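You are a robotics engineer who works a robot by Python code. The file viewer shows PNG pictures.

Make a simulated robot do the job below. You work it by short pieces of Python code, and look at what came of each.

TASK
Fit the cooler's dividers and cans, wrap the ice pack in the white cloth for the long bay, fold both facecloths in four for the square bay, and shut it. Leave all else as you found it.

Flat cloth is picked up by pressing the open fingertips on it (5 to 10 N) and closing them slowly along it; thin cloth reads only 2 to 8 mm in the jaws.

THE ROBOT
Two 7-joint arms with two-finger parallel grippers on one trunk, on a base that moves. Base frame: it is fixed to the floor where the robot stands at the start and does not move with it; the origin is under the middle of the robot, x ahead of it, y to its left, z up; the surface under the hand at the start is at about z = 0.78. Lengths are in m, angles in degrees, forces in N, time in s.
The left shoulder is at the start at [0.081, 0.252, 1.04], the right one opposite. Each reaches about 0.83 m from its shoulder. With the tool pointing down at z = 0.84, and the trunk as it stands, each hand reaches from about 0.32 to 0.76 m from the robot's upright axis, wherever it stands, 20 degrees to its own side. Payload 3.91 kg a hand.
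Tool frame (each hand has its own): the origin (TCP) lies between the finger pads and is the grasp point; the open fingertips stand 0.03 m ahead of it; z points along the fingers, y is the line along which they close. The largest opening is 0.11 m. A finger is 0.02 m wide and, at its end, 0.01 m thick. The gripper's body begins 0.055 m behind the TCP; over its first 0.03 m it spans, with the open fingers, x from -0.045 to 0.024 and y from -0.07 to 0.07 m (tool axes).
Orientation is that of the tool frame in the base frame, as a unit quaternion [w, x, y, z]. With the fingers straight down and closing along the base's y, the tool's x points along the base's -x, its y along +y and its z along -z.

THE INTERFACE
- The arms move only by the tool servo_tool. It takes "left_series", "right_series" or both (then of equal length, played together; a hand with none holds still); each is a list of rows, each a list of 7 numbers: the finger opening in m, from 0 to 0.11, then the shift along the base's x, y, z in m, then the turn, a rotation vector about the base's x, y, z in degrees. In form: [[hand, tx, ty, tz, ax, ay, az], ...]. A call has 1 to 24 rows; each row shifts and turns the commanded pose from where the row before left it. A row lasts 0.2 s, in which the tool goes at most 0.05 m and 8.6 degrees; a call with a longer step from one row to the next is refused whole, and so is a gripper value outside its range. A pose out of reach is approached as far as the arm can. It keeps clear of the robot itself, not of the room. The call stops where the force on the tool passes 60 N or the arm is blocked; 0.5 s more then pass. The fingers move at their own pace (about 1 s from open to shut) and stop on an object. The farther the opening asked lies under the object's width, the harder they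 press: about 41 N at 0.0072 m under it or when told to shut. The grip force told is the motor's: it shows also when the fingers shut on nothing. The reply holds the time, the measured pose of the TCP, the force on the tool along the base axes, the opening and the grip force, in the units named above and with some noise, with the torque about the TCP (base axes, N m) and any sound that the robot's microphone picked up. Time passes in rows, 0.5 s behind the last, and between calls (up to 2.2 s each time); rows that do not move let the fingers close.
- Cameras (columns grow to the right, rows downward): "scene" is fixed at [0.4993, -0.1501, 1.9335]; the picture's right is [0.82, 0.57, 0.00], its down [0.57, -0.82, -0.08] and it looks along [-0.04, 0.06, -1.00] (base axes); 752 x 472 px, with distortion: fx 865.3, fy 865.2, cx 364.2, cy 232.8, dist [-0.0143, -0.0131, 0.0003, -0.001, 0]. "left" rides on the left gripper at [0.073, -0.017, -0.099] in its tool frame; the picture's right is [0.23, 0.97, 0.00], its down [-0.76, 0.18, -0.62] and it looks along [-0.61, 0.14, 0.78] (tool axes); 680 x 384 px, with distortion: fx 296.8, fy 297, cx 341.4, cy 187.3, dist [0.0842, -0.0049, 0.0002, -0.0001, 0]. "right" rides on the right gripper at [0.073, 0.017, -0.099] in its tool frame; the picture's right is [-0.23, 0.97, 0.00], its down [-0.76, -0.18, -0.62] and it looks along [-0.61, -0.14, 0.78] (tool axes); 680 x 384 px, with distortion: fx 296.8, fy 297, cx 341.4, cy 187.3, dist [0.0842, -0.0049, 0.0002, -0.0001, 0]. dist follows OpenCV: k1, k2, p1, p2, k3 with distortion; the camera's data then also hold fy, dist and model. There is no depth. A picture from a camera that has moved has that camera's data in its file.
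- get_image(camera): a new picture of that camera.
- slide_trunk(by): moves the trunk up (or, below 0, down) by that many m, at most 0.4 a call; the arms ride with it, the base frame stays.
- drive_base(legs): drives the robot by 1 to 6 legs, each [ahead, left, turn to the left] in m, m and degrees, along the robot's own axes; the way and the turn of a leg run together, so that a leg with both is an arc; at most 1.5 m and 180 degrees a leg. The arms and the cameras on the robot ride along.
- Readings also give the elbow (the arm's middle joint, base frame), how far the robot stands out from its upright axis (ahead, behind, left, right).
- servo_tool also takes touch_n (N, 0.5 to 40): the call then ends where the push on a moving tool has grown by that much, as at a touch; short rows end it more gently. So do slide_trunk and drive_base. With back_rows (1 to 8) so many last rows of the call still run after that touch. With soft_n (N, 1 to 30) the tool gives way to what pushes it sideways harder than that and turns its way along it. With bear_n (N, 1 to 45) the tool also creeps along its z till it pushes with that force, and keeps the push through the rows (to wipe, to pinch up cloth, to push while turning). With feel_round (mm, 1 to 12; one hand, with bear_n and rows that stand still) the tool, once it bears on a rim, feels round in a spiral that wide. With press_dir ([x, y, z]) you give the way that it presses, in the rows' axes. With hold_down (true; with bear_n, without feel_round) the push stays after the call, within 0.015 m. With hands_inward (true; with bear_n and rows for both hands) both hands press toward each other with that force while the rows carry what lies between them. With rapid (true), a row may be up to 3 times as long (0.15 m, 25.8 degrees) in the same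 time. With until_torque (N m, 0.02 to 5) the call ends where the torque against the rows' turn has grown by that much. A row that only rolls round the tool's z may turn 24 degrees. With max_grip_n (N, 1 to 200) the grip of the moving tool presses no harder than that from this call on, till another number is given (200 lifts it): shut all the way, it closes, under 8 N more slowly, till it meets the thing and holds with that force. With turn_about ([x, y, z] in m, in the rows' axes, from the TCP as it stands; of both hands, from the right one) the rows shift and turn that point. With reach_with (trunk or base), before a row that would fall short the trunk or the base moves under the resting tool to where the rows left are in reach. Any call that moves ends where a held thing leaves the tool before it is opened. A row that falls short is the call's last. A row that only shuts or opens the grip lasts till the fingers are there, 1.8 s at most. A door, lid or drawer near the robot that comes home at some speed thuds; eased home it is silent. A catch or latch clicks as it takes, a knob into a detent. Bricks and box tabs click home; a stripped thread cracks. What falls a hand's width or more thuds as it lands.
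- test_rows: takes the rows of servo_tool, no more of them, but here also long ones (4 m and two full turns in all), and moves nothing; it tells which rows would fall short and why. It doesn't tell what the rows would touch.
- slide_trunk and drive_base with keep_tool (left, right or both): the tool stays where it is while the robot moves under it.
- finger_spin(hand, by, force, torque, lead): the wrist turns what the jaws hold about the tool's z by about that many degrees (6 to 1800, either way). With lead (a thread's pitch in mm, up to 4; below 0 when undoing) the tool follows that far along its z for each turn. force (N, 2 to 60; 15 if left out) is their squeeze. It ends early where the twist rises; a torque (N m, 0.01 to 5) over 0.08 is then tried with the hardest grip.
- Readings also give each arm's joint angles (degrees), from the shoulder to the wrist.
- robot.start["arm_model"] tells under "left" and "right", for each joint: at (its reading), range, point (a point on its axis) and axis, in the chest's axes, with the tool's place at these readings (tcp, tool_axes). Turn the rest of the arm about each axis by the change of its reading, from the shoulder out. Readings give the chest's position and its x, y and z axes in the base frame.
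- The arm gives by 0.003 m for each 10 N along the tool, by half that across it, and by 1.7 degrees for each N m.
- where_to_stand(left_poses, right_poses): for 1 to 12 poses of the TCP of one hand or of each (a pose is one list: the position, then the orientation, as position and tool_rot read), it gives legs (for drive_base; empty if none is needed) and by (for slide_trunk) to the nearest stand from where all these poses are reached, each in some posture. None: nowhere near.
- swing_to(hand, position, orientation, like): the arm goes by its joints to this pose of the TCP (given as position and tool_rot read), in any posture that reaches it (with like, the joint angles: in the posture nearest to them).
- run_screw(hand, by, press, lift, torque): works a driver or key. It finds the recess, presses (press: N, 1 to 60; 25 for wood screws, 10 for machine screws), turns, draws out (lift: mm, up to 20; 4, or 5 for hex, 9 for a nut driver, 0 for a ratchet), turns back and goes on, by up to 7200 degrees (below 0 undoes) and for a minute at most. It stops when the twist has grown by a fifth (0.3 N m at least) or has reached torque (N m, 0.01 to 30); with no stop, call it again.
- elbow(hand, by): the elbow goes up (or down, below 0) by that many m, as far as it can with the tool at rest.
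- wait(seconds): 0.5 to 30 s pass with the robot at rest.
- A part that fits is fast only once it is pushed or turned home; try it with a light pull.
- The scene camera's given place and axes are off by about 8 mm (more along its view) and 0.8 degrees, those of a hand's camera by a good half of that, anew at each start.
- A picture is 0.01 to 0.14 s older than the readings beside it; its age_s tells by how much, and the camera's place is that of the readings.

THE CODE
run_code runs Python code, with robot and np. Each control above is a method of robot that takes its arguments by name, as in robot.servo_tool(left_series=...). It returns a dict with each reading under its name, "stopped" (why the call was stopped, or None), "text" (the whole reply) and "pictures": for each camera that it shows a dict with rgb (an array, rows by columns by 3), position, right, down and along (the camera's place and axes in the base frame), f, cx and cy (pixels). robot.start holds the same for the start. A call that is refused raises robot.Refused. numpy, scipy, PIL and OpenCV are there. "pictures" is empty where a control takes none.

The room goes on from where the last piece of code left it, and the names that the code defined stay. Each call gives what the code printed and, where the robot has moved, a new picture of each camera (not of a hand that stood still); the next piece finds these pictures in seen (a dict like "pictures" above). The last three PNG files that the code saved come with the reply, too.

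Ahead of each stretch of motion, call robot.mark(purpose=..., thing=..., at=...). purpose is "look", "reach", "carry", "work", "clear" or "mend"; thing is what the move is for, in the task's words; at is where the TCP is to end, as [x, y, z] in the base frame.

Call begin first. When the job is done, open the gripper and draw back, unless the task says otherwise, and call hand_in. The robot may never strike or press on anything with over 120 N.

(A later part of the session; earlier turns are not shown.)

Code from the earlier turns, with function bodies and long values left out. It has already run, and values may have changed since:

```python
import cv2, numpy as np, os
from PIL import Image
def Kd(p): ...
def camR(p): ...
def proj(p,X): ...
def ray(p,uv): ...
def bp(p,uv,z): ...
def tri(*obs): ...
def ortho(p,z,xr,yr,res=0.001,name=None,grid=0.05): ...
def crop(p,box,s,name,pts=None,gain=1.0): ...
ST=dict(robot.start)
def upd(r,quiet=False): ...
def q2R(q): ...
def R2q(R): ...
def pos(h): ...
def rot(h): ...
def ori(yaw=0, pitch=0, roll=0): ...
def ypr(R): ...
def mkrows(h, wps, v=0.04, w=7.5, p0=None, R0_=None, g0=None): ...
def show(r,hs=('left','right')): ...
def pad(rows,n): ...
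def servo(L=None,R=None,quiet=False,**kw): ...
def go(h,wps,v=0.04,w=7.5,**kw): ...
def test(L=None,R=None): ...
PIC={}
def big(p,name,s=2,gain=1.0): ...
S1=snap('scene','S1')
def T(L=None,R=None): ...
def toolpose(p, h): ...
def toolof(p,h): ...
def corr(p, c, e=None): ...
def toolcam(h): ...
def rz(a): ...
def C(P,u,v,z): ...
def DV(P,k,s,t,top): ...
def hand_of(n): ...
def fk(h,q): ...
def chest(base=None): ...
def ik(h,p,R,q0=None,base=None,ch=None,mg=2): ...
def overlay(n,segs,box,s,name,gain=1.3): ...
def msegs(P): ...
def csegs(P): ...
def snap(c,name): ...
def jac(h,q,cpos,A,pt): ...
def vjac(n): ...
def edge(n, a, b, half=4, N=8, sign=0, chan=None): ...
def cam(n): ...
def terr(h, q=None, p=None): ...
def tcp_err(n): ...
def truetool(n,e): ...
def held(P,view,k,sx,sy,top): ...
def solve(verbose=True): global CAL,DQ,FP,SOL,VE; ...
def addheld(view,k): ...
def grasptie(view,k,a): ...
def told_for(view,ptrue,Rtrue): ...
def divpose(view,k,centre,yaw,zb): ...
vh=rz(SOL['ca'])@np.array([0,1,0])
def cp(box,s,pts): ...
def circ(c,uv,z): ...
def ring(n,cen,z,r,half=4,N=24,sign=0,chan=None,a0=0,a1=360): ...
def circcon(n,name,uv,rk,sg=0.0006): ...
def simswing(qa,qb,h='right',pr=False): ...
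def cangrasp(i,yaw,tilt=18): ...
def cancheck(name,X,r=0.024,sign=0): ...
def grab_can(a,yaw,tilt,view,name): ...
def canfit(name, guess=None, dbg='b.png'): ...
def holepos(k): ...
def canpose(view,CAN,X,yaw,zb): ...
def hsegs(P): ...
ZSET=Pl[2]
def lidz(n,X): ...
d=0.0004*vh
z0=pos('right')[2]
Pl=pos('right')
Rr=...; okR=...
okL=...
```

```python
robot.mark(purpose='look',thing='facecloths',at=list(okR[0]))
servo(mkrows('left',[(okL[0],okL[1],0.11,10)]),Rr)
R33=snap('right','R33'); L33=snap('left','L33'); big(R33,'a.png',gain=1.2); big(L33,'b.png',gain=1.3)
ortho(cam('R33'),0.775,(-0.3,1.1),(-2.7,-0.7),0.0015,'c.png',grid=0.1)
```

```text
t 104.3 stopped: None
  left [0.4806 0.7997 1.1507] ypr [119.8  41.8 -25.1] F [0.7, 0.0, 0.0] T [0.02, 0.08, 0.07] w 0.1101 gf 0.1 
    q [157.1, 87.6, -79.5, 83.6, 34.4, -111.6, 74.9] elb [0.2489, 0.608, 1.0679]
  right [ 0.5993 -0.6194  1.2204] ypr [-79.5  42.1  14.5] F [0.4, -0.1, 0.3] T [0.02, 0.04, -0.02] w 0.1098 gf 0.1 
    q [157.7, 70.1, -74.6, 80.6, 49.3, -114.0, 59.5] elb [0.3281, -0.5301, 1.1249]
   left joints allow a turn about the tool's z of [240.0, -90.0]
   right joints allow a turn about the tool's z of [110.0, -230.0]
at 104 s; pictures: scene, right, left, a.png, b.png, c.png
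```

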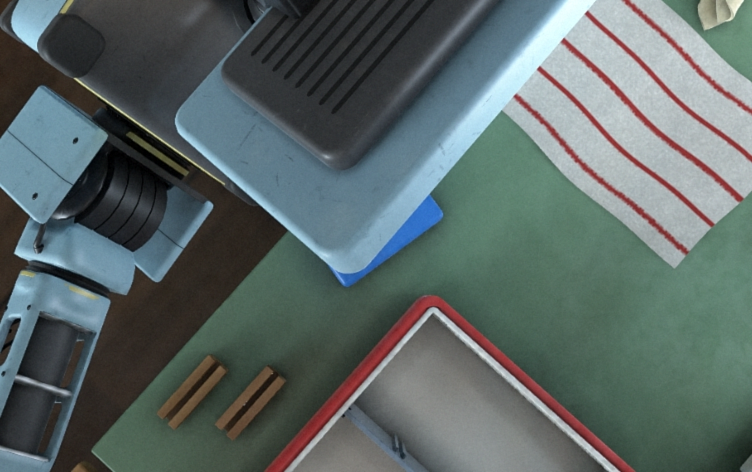

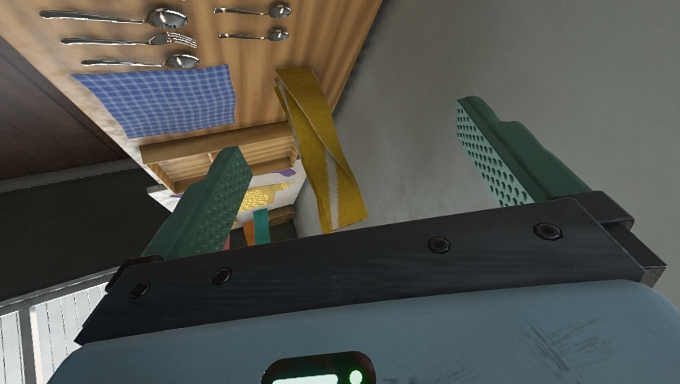

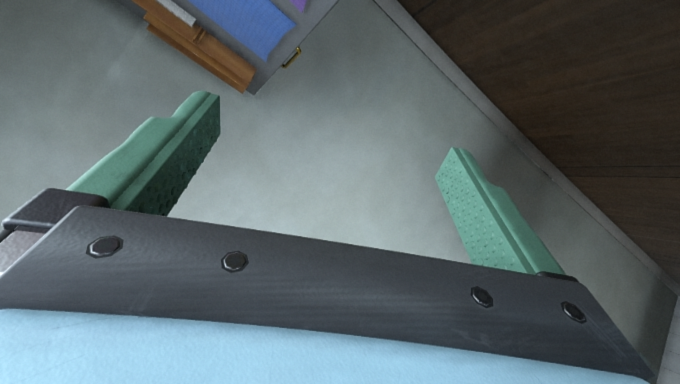

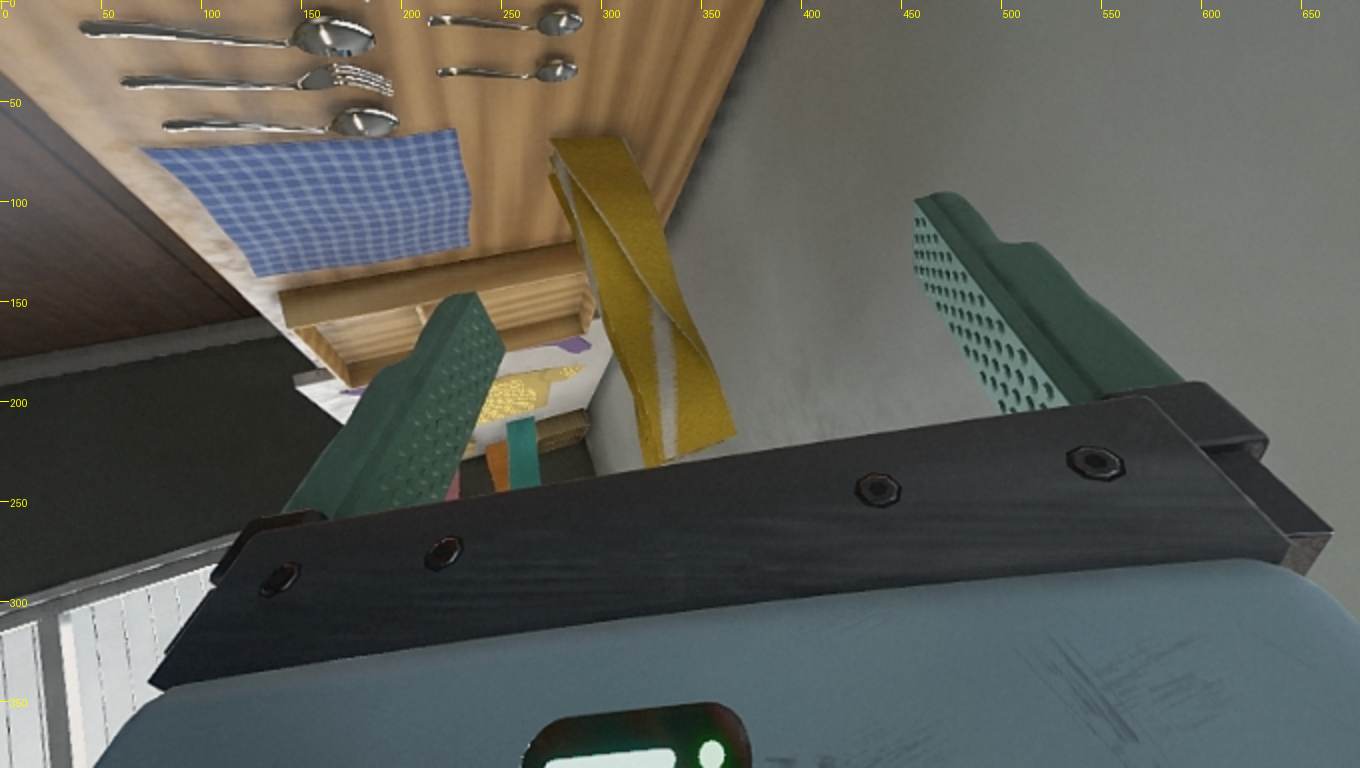

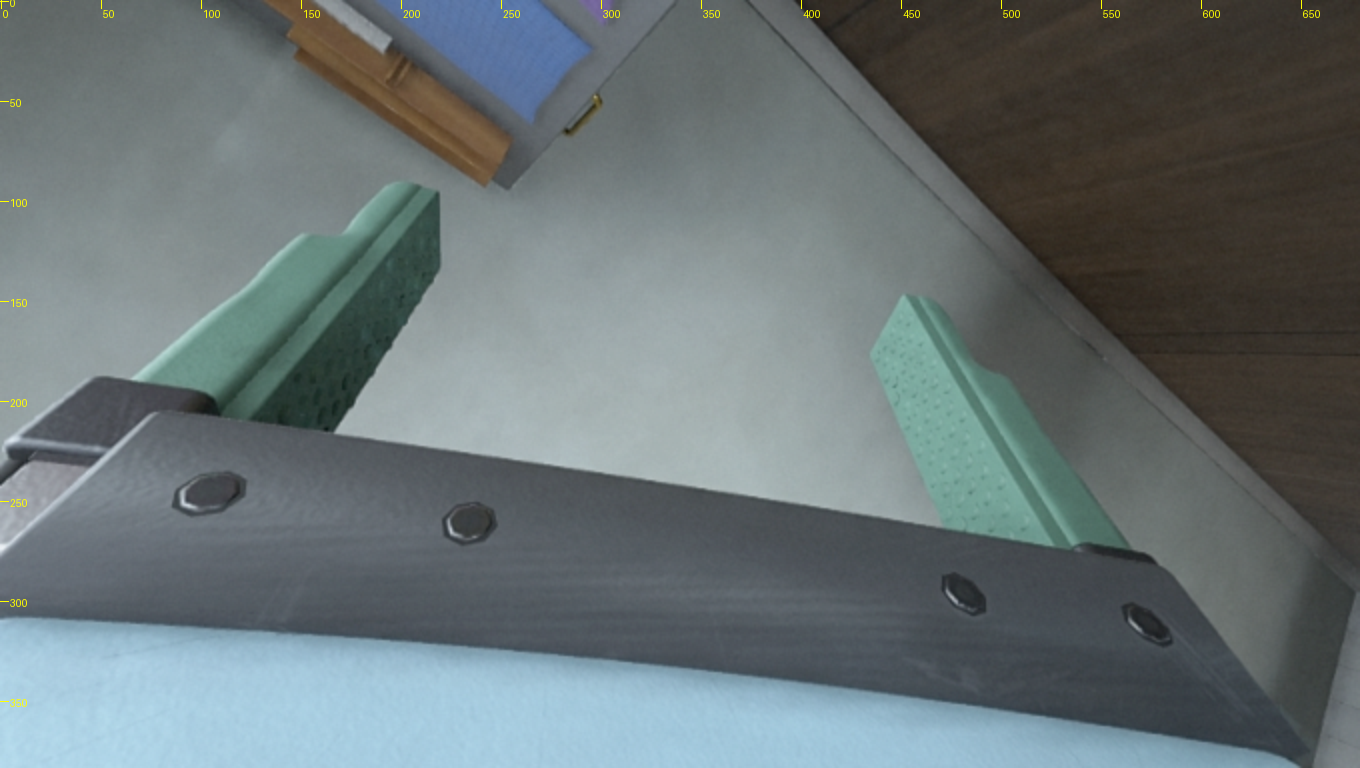

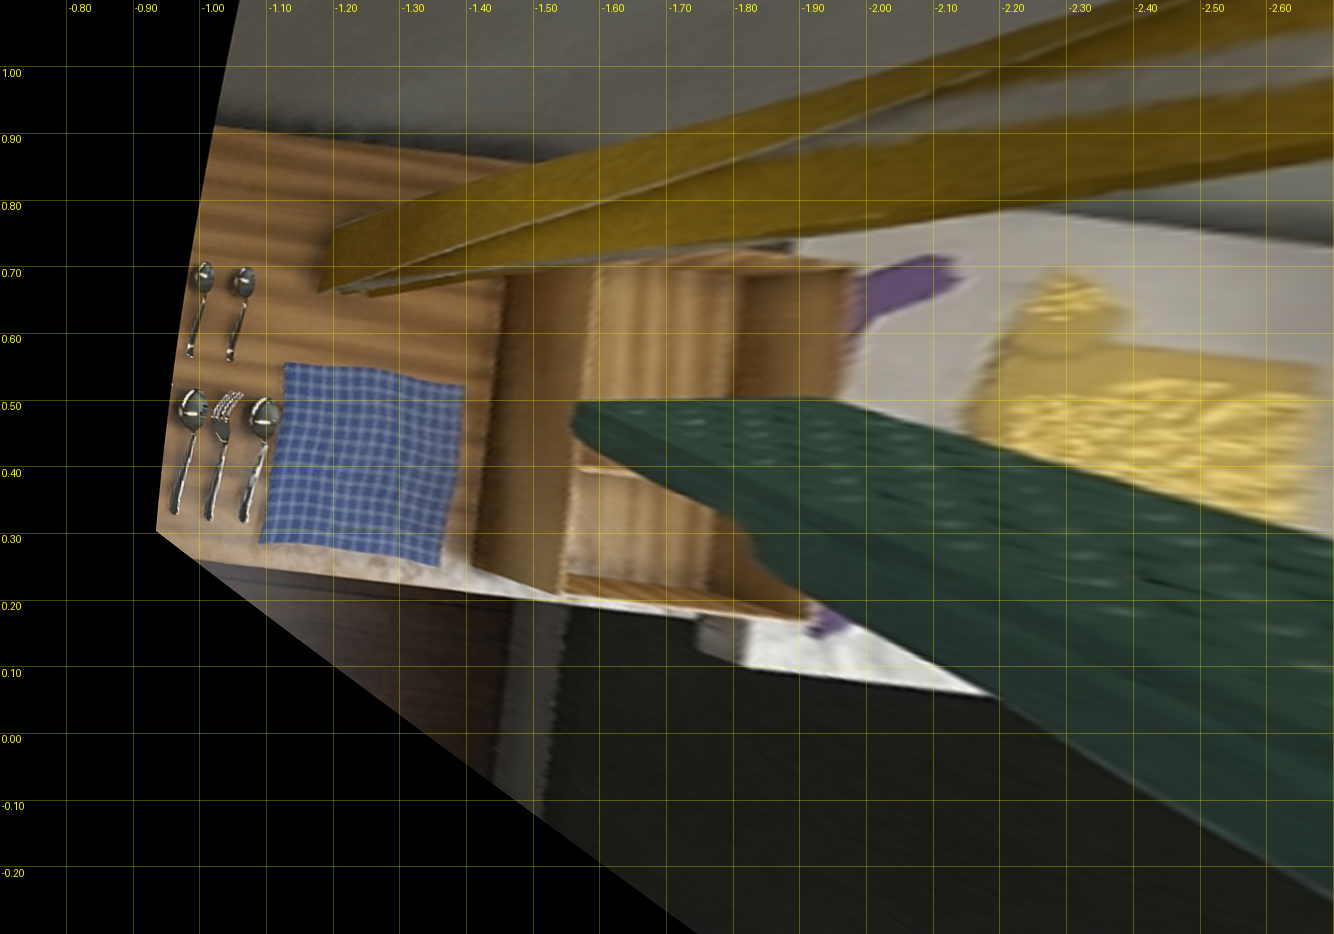

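```python
crop(R33,(130,140,330,260),8,'a.png',gain=1.3)
print('navy corner',tri((cam('R2'),(42.5,241)),(cam('R3'),(27,247.5))))
for n,uvs in(('R2',[(42.5,241),(0,216),(5,340)]),('R4',[(0,104),(160,255)]),('R13',[(0,103),(170,256)])):
    print(n,np.round(bp(cam(n),np.array(uvs,float),0.0),2).tolist())
print('corner of room left-back',bp(cam('L33'),(676,294),0), 'wall',bp(cam('L33'),(412,12),0))
ortho(cam('L33'),0.0,(-3,1.5),(0.5,2.5),0.004,'b.png',grid=0.5)
crop(PIC['R2'],(0,150,160,384),4,'c.png',gain=2.0)
```

```text
navy corner (array([-1.06359644, -1.6489617 , -0.12005437]), [0.0023, 0.0023])
R2 [[-0.93, -1.53, 0.0], [-0.89, -1.3, 0.0], [-1.81, -2.33, 0.0]]
R4 [[-0.79, -0.32, 0.0], [-0.87, -1.16, 0.0]]
R13 [[-0.79, -0.35, -0.0], [-0.83, -1.18, 0.0]]
corner of room left-back [-3.77165753  2.54073112  0.        ] wall [0.18400234 1.98018955 0.        ]
at 104 s; pictures: a.png, b.png, c.png
```

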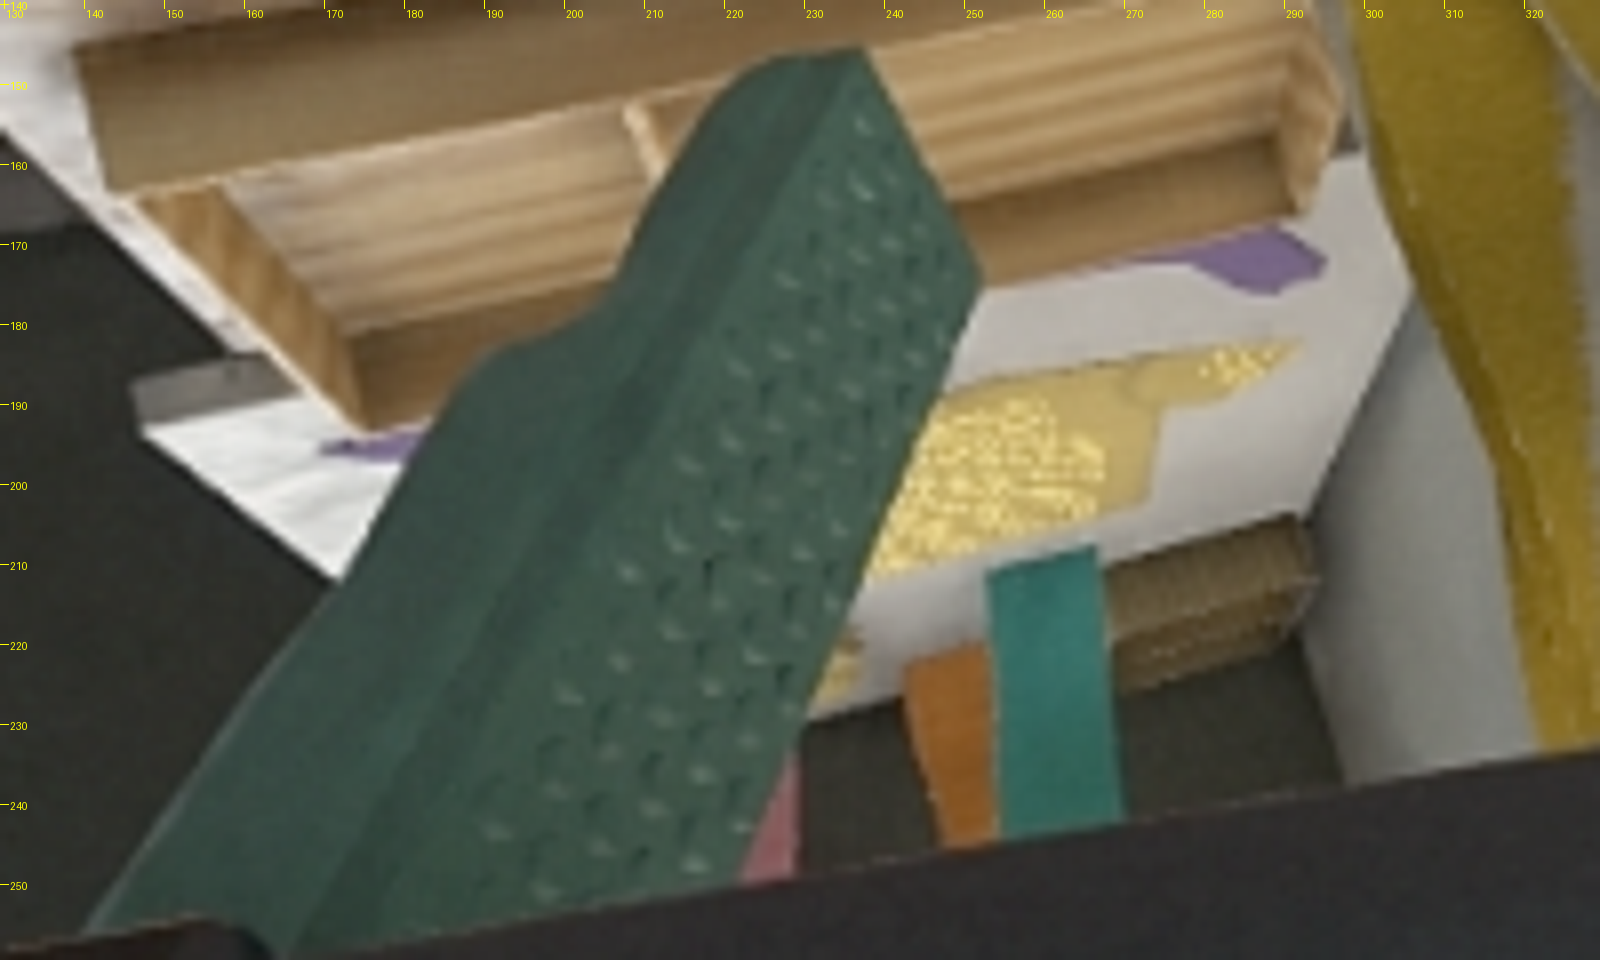

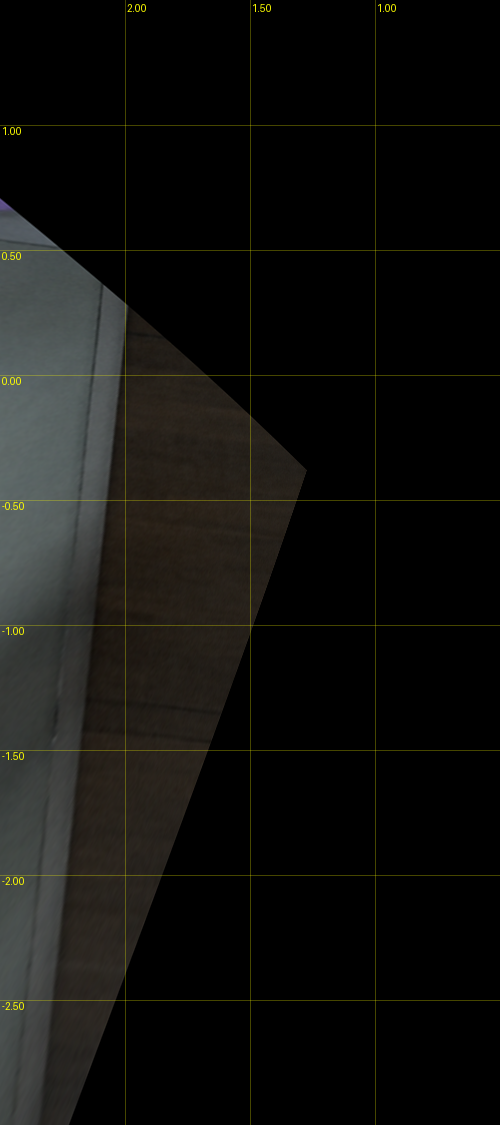

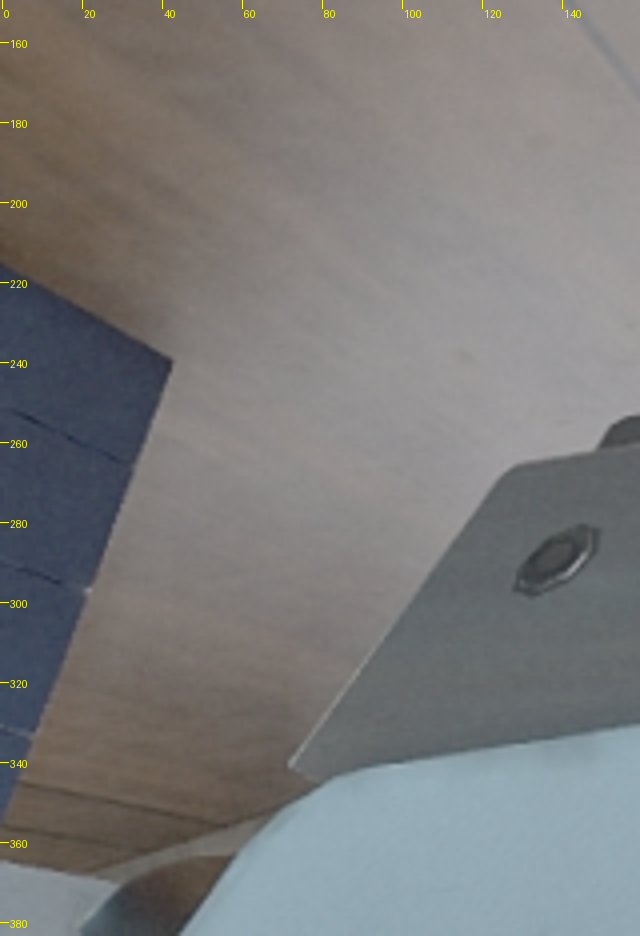

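```python
okR=None
for p_,o_ in[((0.20,-0.80,1.20),ori(-160,50,0)),((0.15,-0.82,1.17),ori(-155,50,10)),((0.12,-0.82,1.15),ori(-150,50,15)),((0.10,-0.82,1.12),ori(-150,52,15)),((0.10,-0.85,1.12),ori(-140,52,20))]:
    Rr=mkrows('right',[((0.40,-0.80,1.19),ori(-112,48,15),0.11),(p_,o_,0.11)],v=0.048,w=8.3); t=T(None,Rr); print('R',p_,len(Rr),t[:150])
    if 'every' in t: okR=(p_,o_); break
```

```text
R (0.2, -0.8, 1.2) 14 right hand would fall short: row 8, 9, 10, 11, 12, 13, 14 (row 8: joint 1, 6 at its end (1 is at the shoulder); short by 0.026 m and 8.0 degrees; anot
R (0.15, -0.82, 1.17) 12 every row is in reach
at 104 s; pictures: scene
```

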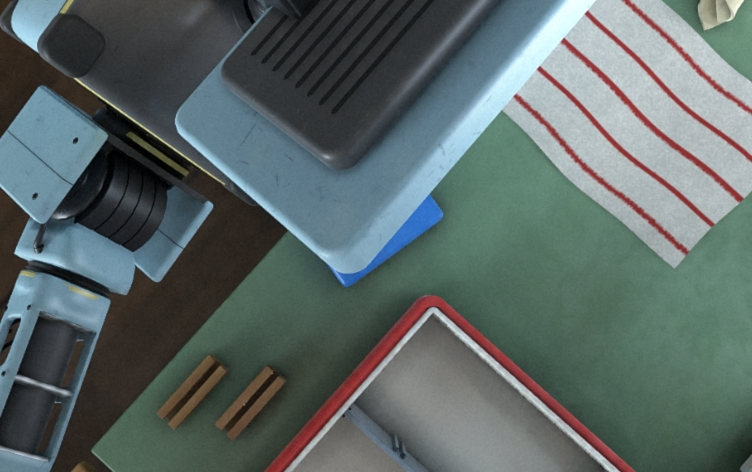

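```python
robot.mark(purpose='look',thing='facecloths',at=list(okR[0]))
servo(None,Rr)
R34=snap('right','R34'); big(R34,'a.png',gain=1.3)
```

```text
t 109.4 stopped: None
  right [ 0.1504 -0.8195  1.1696] ypr [-155.4   50.    10.3] F [0.2, -0.3, 0.4] T [0.06, -0.02, -0.03] w 0.1098 gf 0.1 
    q [94.6, 119.8, -36.8, 68.3, 36.5, -114.5, 78.4] elb [0.0968, -0.5252, 1.133]
   right joints allow a turn about the tool's z of [90.0, -260.0]
at 109 s; pictures: scene, right, a.png
```

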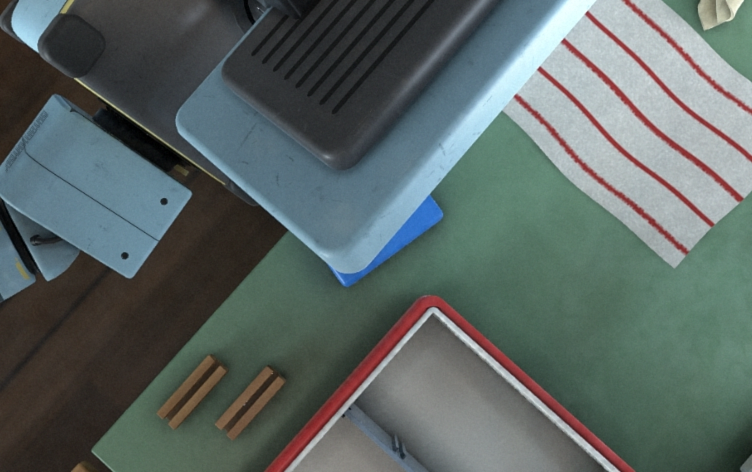

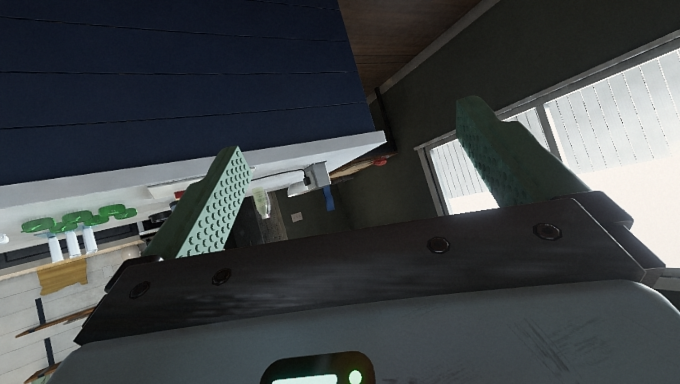

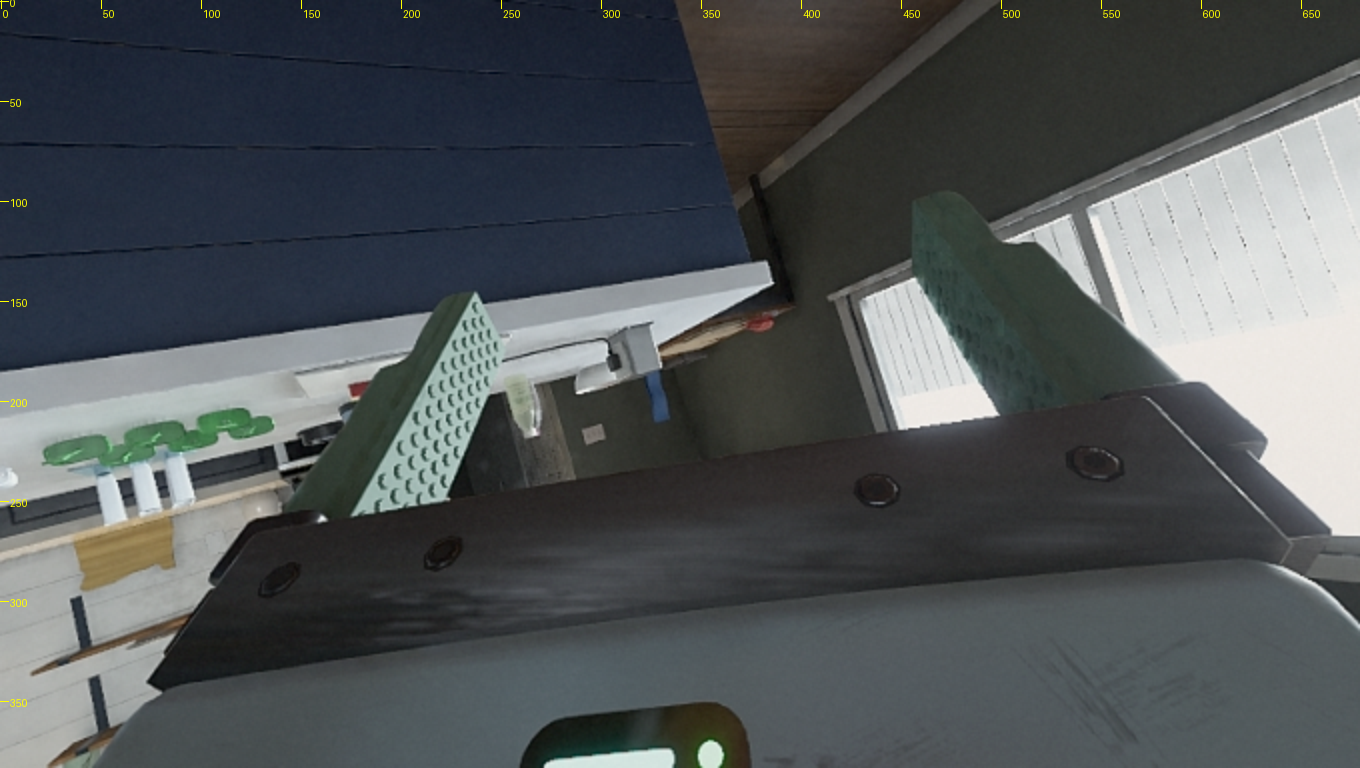

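```python
im=(255*(R34['rgb']/255.)**(1/1.2)).astype(np.uint8)
Image.fromarray(im[125:300,0:220]).resize((1540,1225),Image.BICUBIC).rotate(180).save('a.png')
Image.fromarray(im[110:260,200:420]).resize((1540,1050),Image.BICUBIC).rotate(180).save('b.png')
ortho(cam('R34'),0.92,(-2.2,-0.6),(-1.8,0.6),0.002,'c.png',grid=0.2)
```

```text
at 109 s; pictures: a.png, b.png, c.png
```

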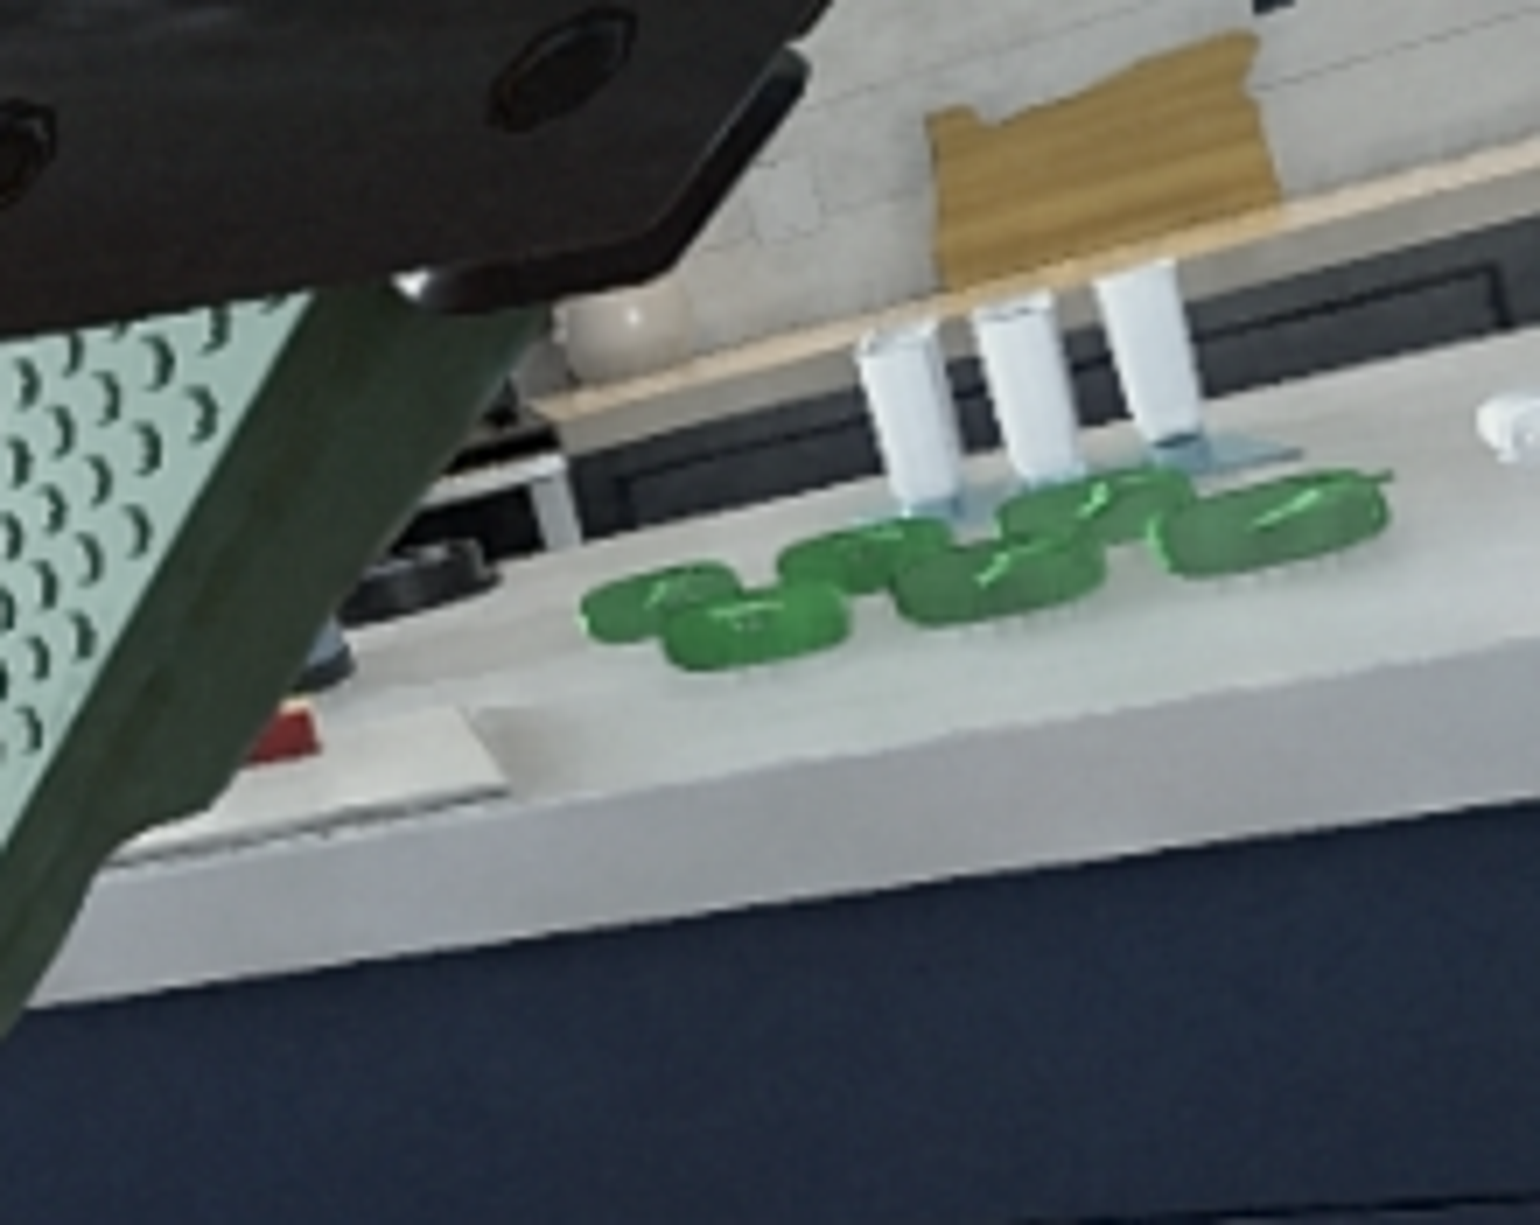

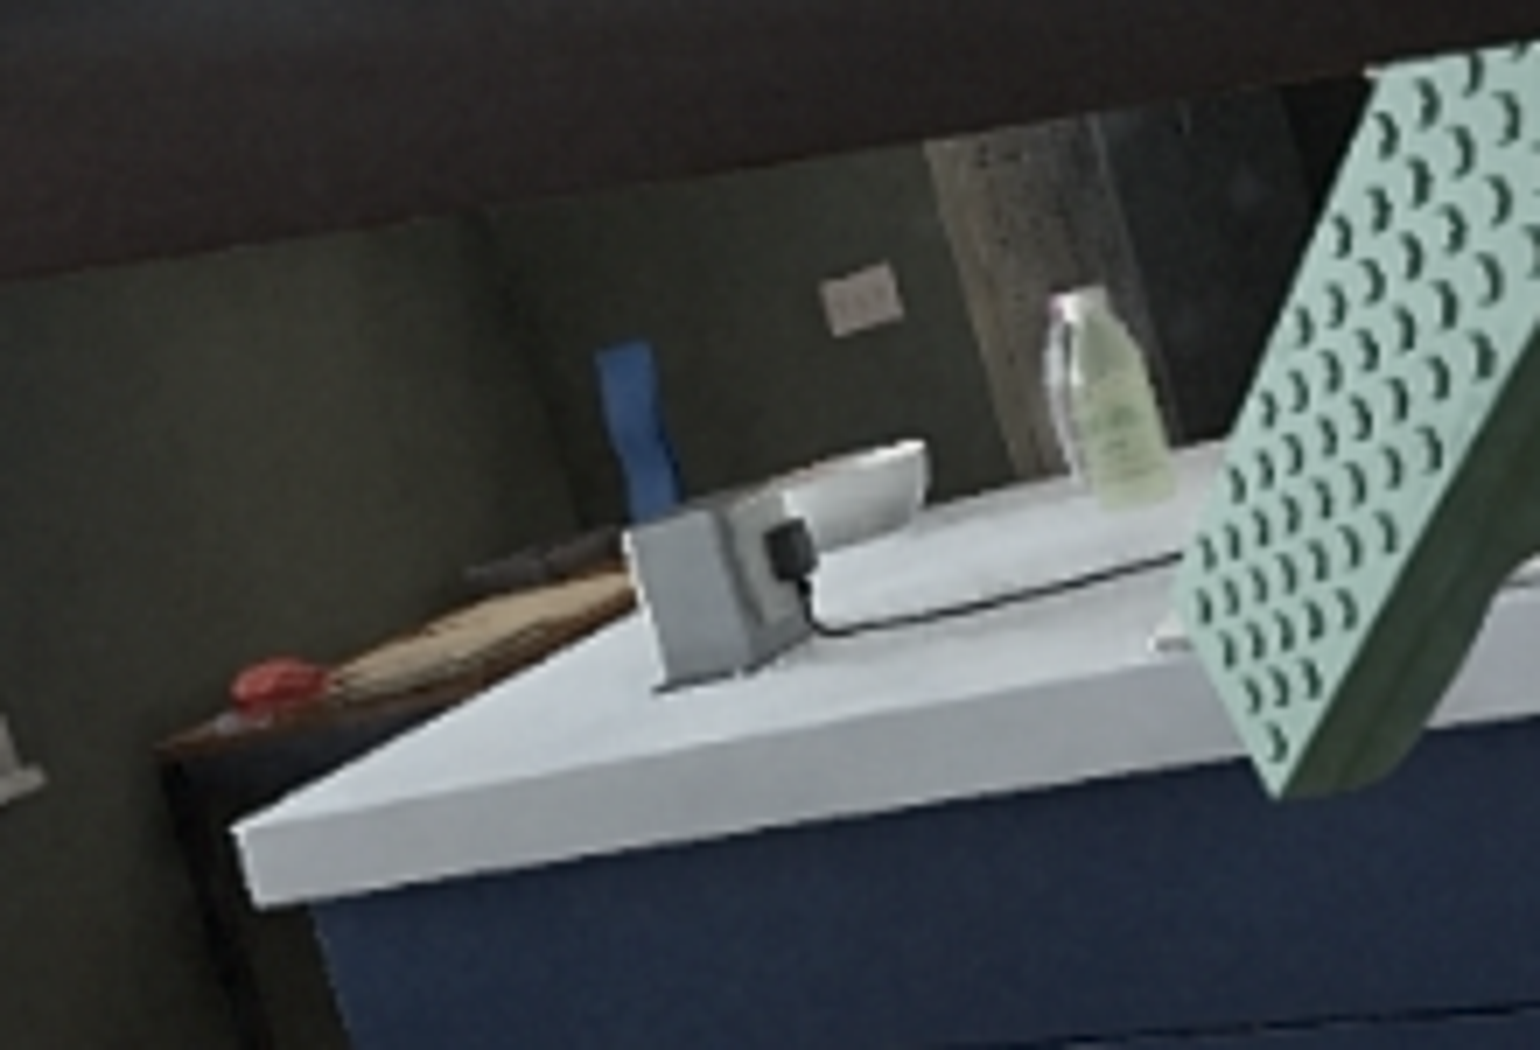

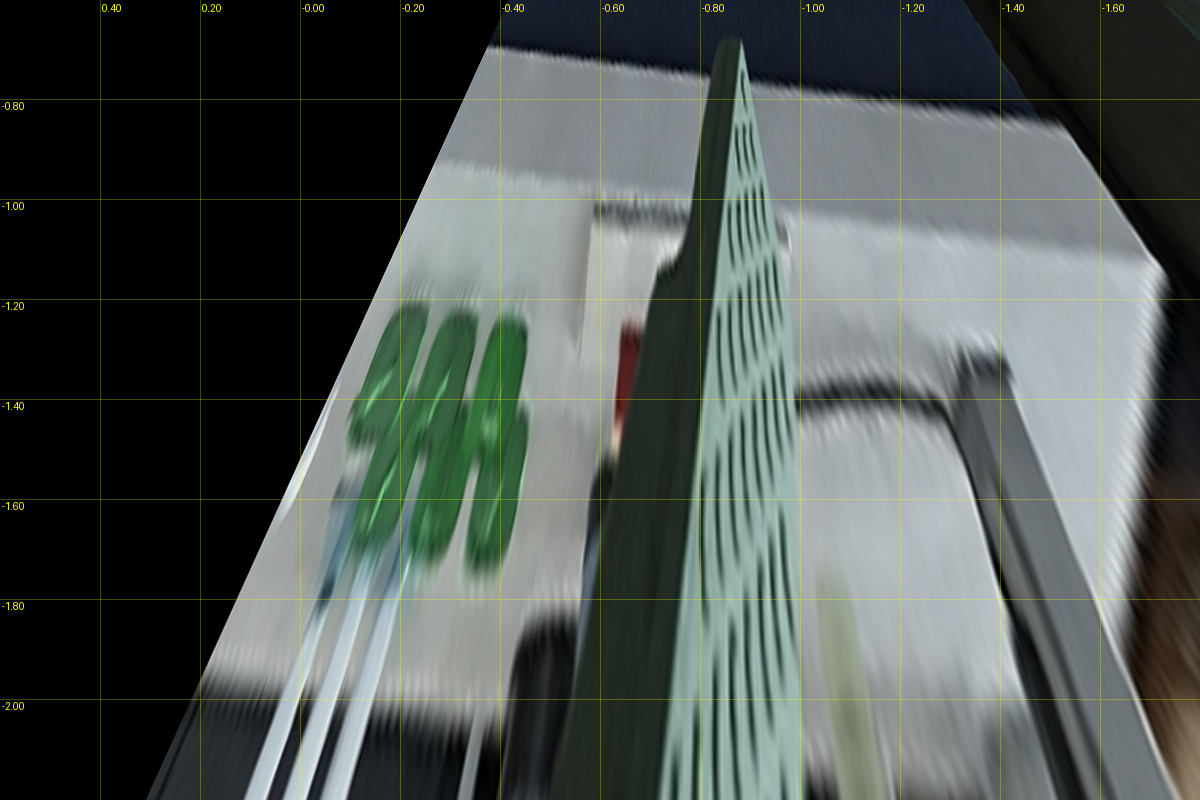

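```python
cS=cam('S1')
ic=bp(cS,cp((290,150),6,[(110,515),(700,85),(928,392),(340,832)]),0.803); print(np.round(ic,4))
IC=ic.mean(0); dl=(ic[1]-ic[0]+ic[2]-ic[3])/2; dw=(ic[2]-ic[1]+ic[3]-ic[0])/2; IY=np.degrees(np.arctan2(dl[1],dl[0])); print(IC,np.linalg.norm(dl),np.linalg.norm(dw),IY)
pre=np.array([IC[0],IC[1],0.90])
for name,wps in[('a',[((0.36,-0.72,1.15),ori(-95,35,12),0.11),((0.48,-0.42,1.04),ori(-10,12,0),0.11),((0.47,-0.18,0.99),ori(50,0),0.11),(pre,ori(IY),0.11)]),
                ('b',[((0.50,-0.70,1.17),ori(-85,38,14),0.11),((0.56,-0.42,1.04),ori(-10,12,0),0.11),((0.48,-0.18,0.99),ori(50,0),0.11),(pre,ori(IY),0.11)])]:
    Rr=mkrows('right',wps,v=0.1,w=16); print(name,len(Rr),T(None,Rr)[:250])
qn=np.array(ST['right_joint angles']); qb=ik('right',(0.47,-0.25,1.02),ori(40,5),q0=[146,60,-80,130,100,-98,40]); print(qb); simswing(qn,qb[0],pr=True)
```

```text
[[ 0.3874 -0.1364  0.803 ]
 [ 0.4371  0.0126  0.803 ]
 [ 0.5151 -0.0135  0.803 ]
 [ 0.4669 -0.1631  0.803 ]]
[ 0.45163627 -0.07508746  0.803     ] 0.15708714650762237 0.08306417453713426 71.8514643172004
a 16 every row is in reach
b 16 right hand would fall short: row 16 (row 16: joint 2 at its end (1 is at the shoulder); short by 0.007 m and 1.0 degrees; another posture of the arm reaches the last pose; with reach_with the robot looks for a place from which the rows are in reach)
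(array([ 147.2,   69.4,  -77. ,  135.9,  119.3, -103. ,   31.7]), 0.0, 0.0, array([ 0.346, -0.528,  1.103]))
[[ 0.151 -0.82   1.17   0.097 -0.525  1.133  0.267 -0.729  1.29 ]
 [ 0.236 -0.816  1.12   0.114 -0.537  1.109  0.318 -0.715  1.258]
 [ 0.322 -0.79   1.082  0.135 -0.547  1.089  0.368 -0.688  1.235]
 [ 0.403 -0.743  1.055  0.16  -0.555  1.073  0.414 -0.649  1.22 ]
 [ 0.471 -0.678  1.039  0.187 -0.559  1.061  0.453 -0.602  1.212]
 [ 0.522 -0.6    1.033  0.215 -0.561  1.055  0.482 -0.546  1.211]
 [ 0.552 -0.516  1.032  0.244 -0.56   1.055  0.5   -0.487  1.213]
 [ 0.559 -0.433  1.033  0.273 -0.556  1.06   0.505 -0.425  1.216]
 [ 0.545 -0.357  1.033  0.3   -0.549  1.07   0.499 -0.365  1.217]
 [ 0.514 -0.295  1.029  0.325 -0.54   1.084  0.482 -0.309  1.216]
 [ 0.47  -0.25   1.02   0.346 -0.528  1.103  0.457 -0.261  1.209]]
at 109 s; pictures: scene
```

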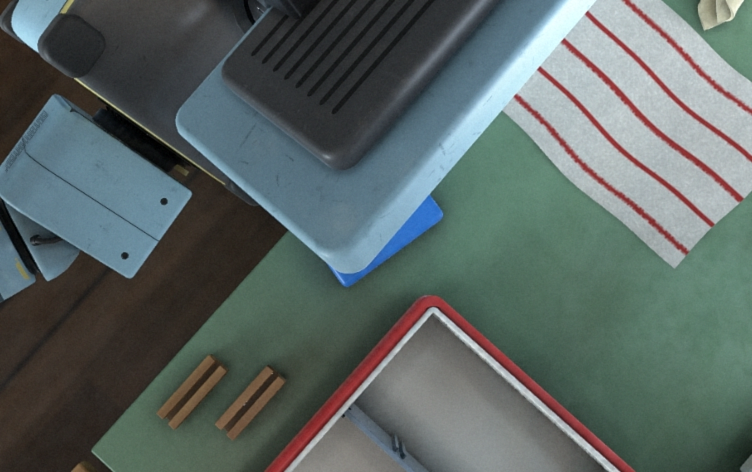

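```python
robot.mark(purpose='reach',thing='ice pack',at=[float(IC[0]),float(IC[1]),0.81])
done=False
for pb,ob in[((0.49,-0.28,1.02),ori(35,5)),((0.52,-0.33,1.02),ori(20,8))]:
    qb=ik('right',pb,ob,q0=[146,65,-78,132,112,-101,40])
    try:
        r=upd(robot.swing_to(hand='right',position=list(pb),orientation=R2q(ob),like=qb[0].tolist())); show(r,['right']); done=True; break
    except robot.Refused as ex: print('refused',ex)
if done:
    R35=snap('right','R35')
    pre=np.array([IC[0],IC[1],0.885])
    Rr=mkrows('right',[((0.455,-0.12,0.97),ori(68),0.11),(pre,ori(IY),0.11,3)]); t=T(None,Rr+[[0.11,0,0,-0.07,0,0,0]]); print(t)
    if 'every' in t:
        servo(R=Rr); R36=snap('right','R36')
        overlay('R36',[(ic[i],ic[(i+1)%4]) for i in range(4)],(100,0,600,260),3,'a.png',gain=1.1)
```

```text
t 112.1 stopped: None
  right [ 0.4898 -0.2792  1.0203] ypr [35.2  4.9 -0.2] F [0.1, 0.0, 0.1] T [-0.01, 0.01, -0.01] w 0.1098 gf 0.1 
    q [142.9, 72.2, -74.6, 131.8, 115.7, -106.2, 29.5] elb [0.3361, -0.535, 1.09]
every row is in reach
t 114.2 stopped: None
  right [ 0.4511 -0.0757  0.8839] ypr [71.7 -0.2  0.1] F [0.1, -0.2, 0.2] T [0.02, 0.02, -0.01] w 0.1098 gf 0.1 
    q [130.2, 32.0, -88.2, 138.7, 97.9, -89.4, 35.0] elb [0.512, -0.3779, 1.0741]
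   right joints allow a turn about the tool's z of [140.0, -200.0]
at 114 s; pictures: scene, right, a.png
```

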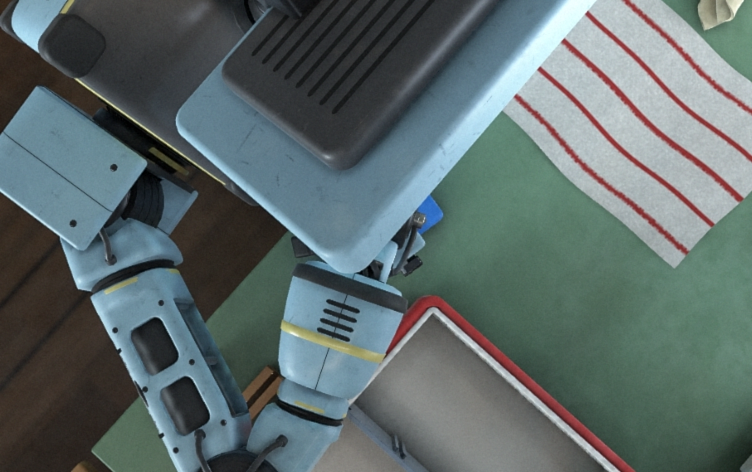

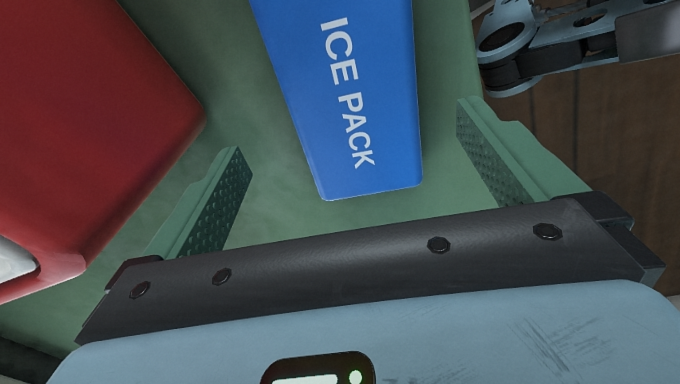

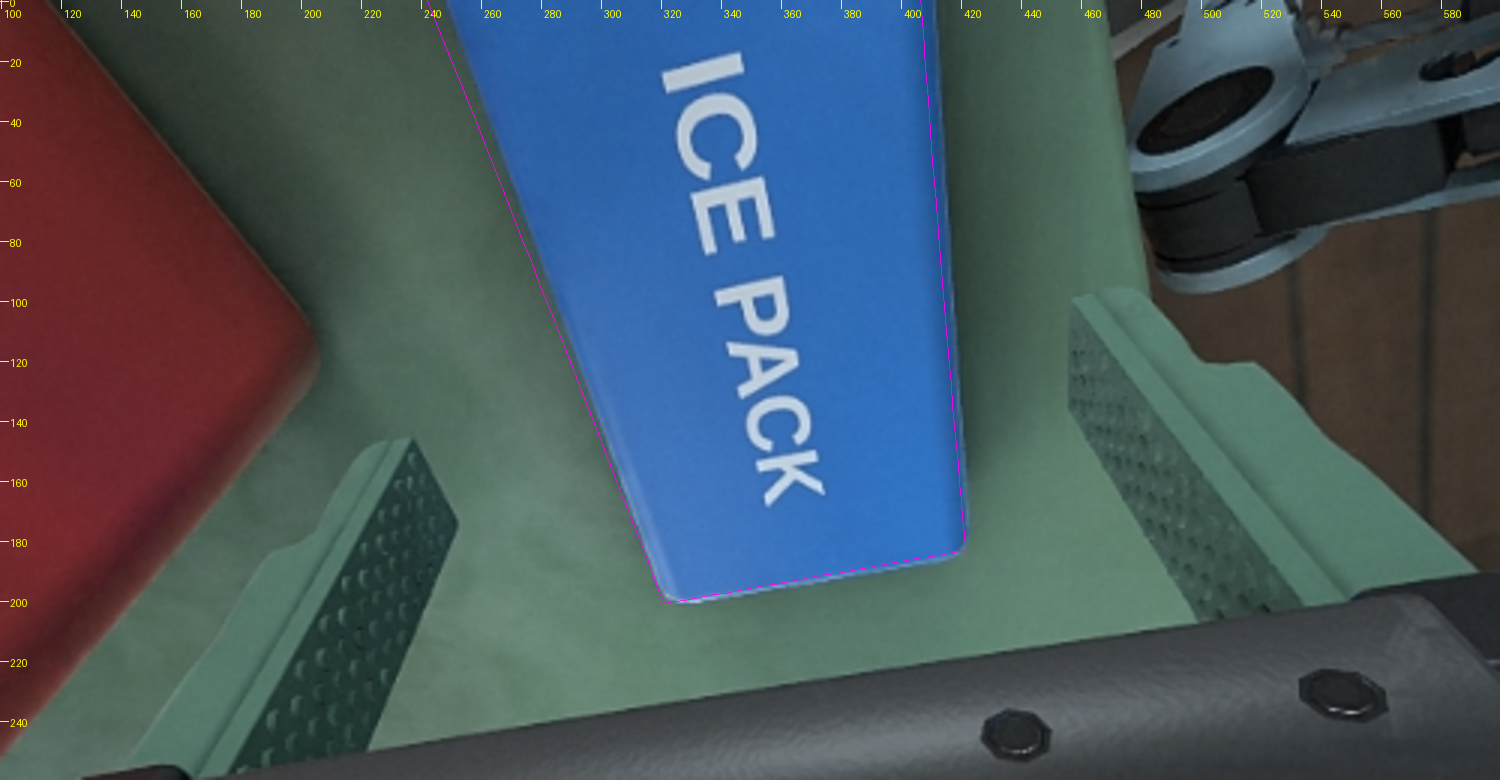

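```python
cR=cam('R36')
e1=bp(cR,edge('R36',(254,10),(314,180),4,5,0,[-1,0,1]),0.800); e2=bp(cR,edge('R36',(413,10),(421,165),4,5,0,[-1,0,1]),0.800)
d1=(e1[-1]-e1[0])+(e2[-1]-e2[0]); IY=np.degrees(np.arctan2(d1[1],d1[0])); nn=np.array([-d1[1],d1[0],0])/np.linalg.norm(d1)
off=((e1.mean(0)+e2.mean(0))/2-IC)@nn; print(IY,'width',(e2.mean(0)-e1.mean(0))@nn,'off',off)
g,Rg=told_for('R36',np.array([IC[0],IC[1],0.8175])+off*nn,ori(IY)); print(g,ypr(Rg))
go('right',[(g+[0,0,0.025],Rg,0.105,2),(g,Rg,0.10,3)],quiet=True)
servo(R=[[0.0,0,0,0,0,0,0]],max_grip_n=25); R37=snap('right','R37'); PICK=pos('right')
if 0.07<ST['right_grip_width']<0.09:
    robot.mark(purpose='carry',thing='ice pack',at=[0.63,0.255,0.82])
    go('right',[(g+[0,0,0.025],Rg,0.0,2),(g+[0.03,0.03,0.085],ori(80),0.0,3)])
    R38=snap('right','R38')
for z in(0.3,0.45,0.6): print(z,bp(cR,(478,50),z))
print(tri((cam('R36'),(501,37)),(cam('R37'),(501,37))))
```

```text
71.01268684904 width 0.08446509180522192 off 0.0016356470306138414
[ 0.44707884 -0.07359913  0.81621095] [71.6 -0.   0.4]
t 116.5 stopped: None
  right [ 0.4477 -0.0738  0.8168] ypr [71.7  0.4  0.4] F [-0.1, 0.3, 0.2] T [-0.05, -0.07, 0.02] w 0.0849 gf 23.0 
    q [122.0, 31.7, -95.8, 139.5, 84.2, -86.1, 36.3] elb [0.515, -0.3761, 1.0271]
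   left_mean force [0.71, 0.28, 0.14]
   right_mean force [0.01, 0.13, 0.21]
   right joints allow a turn about the tool's z of [130.0, -210.0]
t 117.9 stopped: None
  right [ 0.4766 -0.0435  0.9021] ypr [79.8 -0.   0.2] F [0.1, 0.1, -3.8] T [-0.02, 0.0, -0.01] w 0.0846 gf 23.4 
    q [130.7, 26.4, -86.0, 130.4, 99.8, -91.2, 24.5] elb [0.5249, -0.348, 1.0802]
   right joints allow a turn about the tool's z of [150.0, -190.0]
0.3 [0.26640953 0.15630226 0.3       ]
0.45 [0.29833997 0.09157224 0.45      ]
0.6 [0.3302704  0.02684223 0.6       ]
(array([-0.16691282,  0.77380852, -1.12772183]), [0.0076, 0.0076])
at 118 s; pictures: scene, right
```

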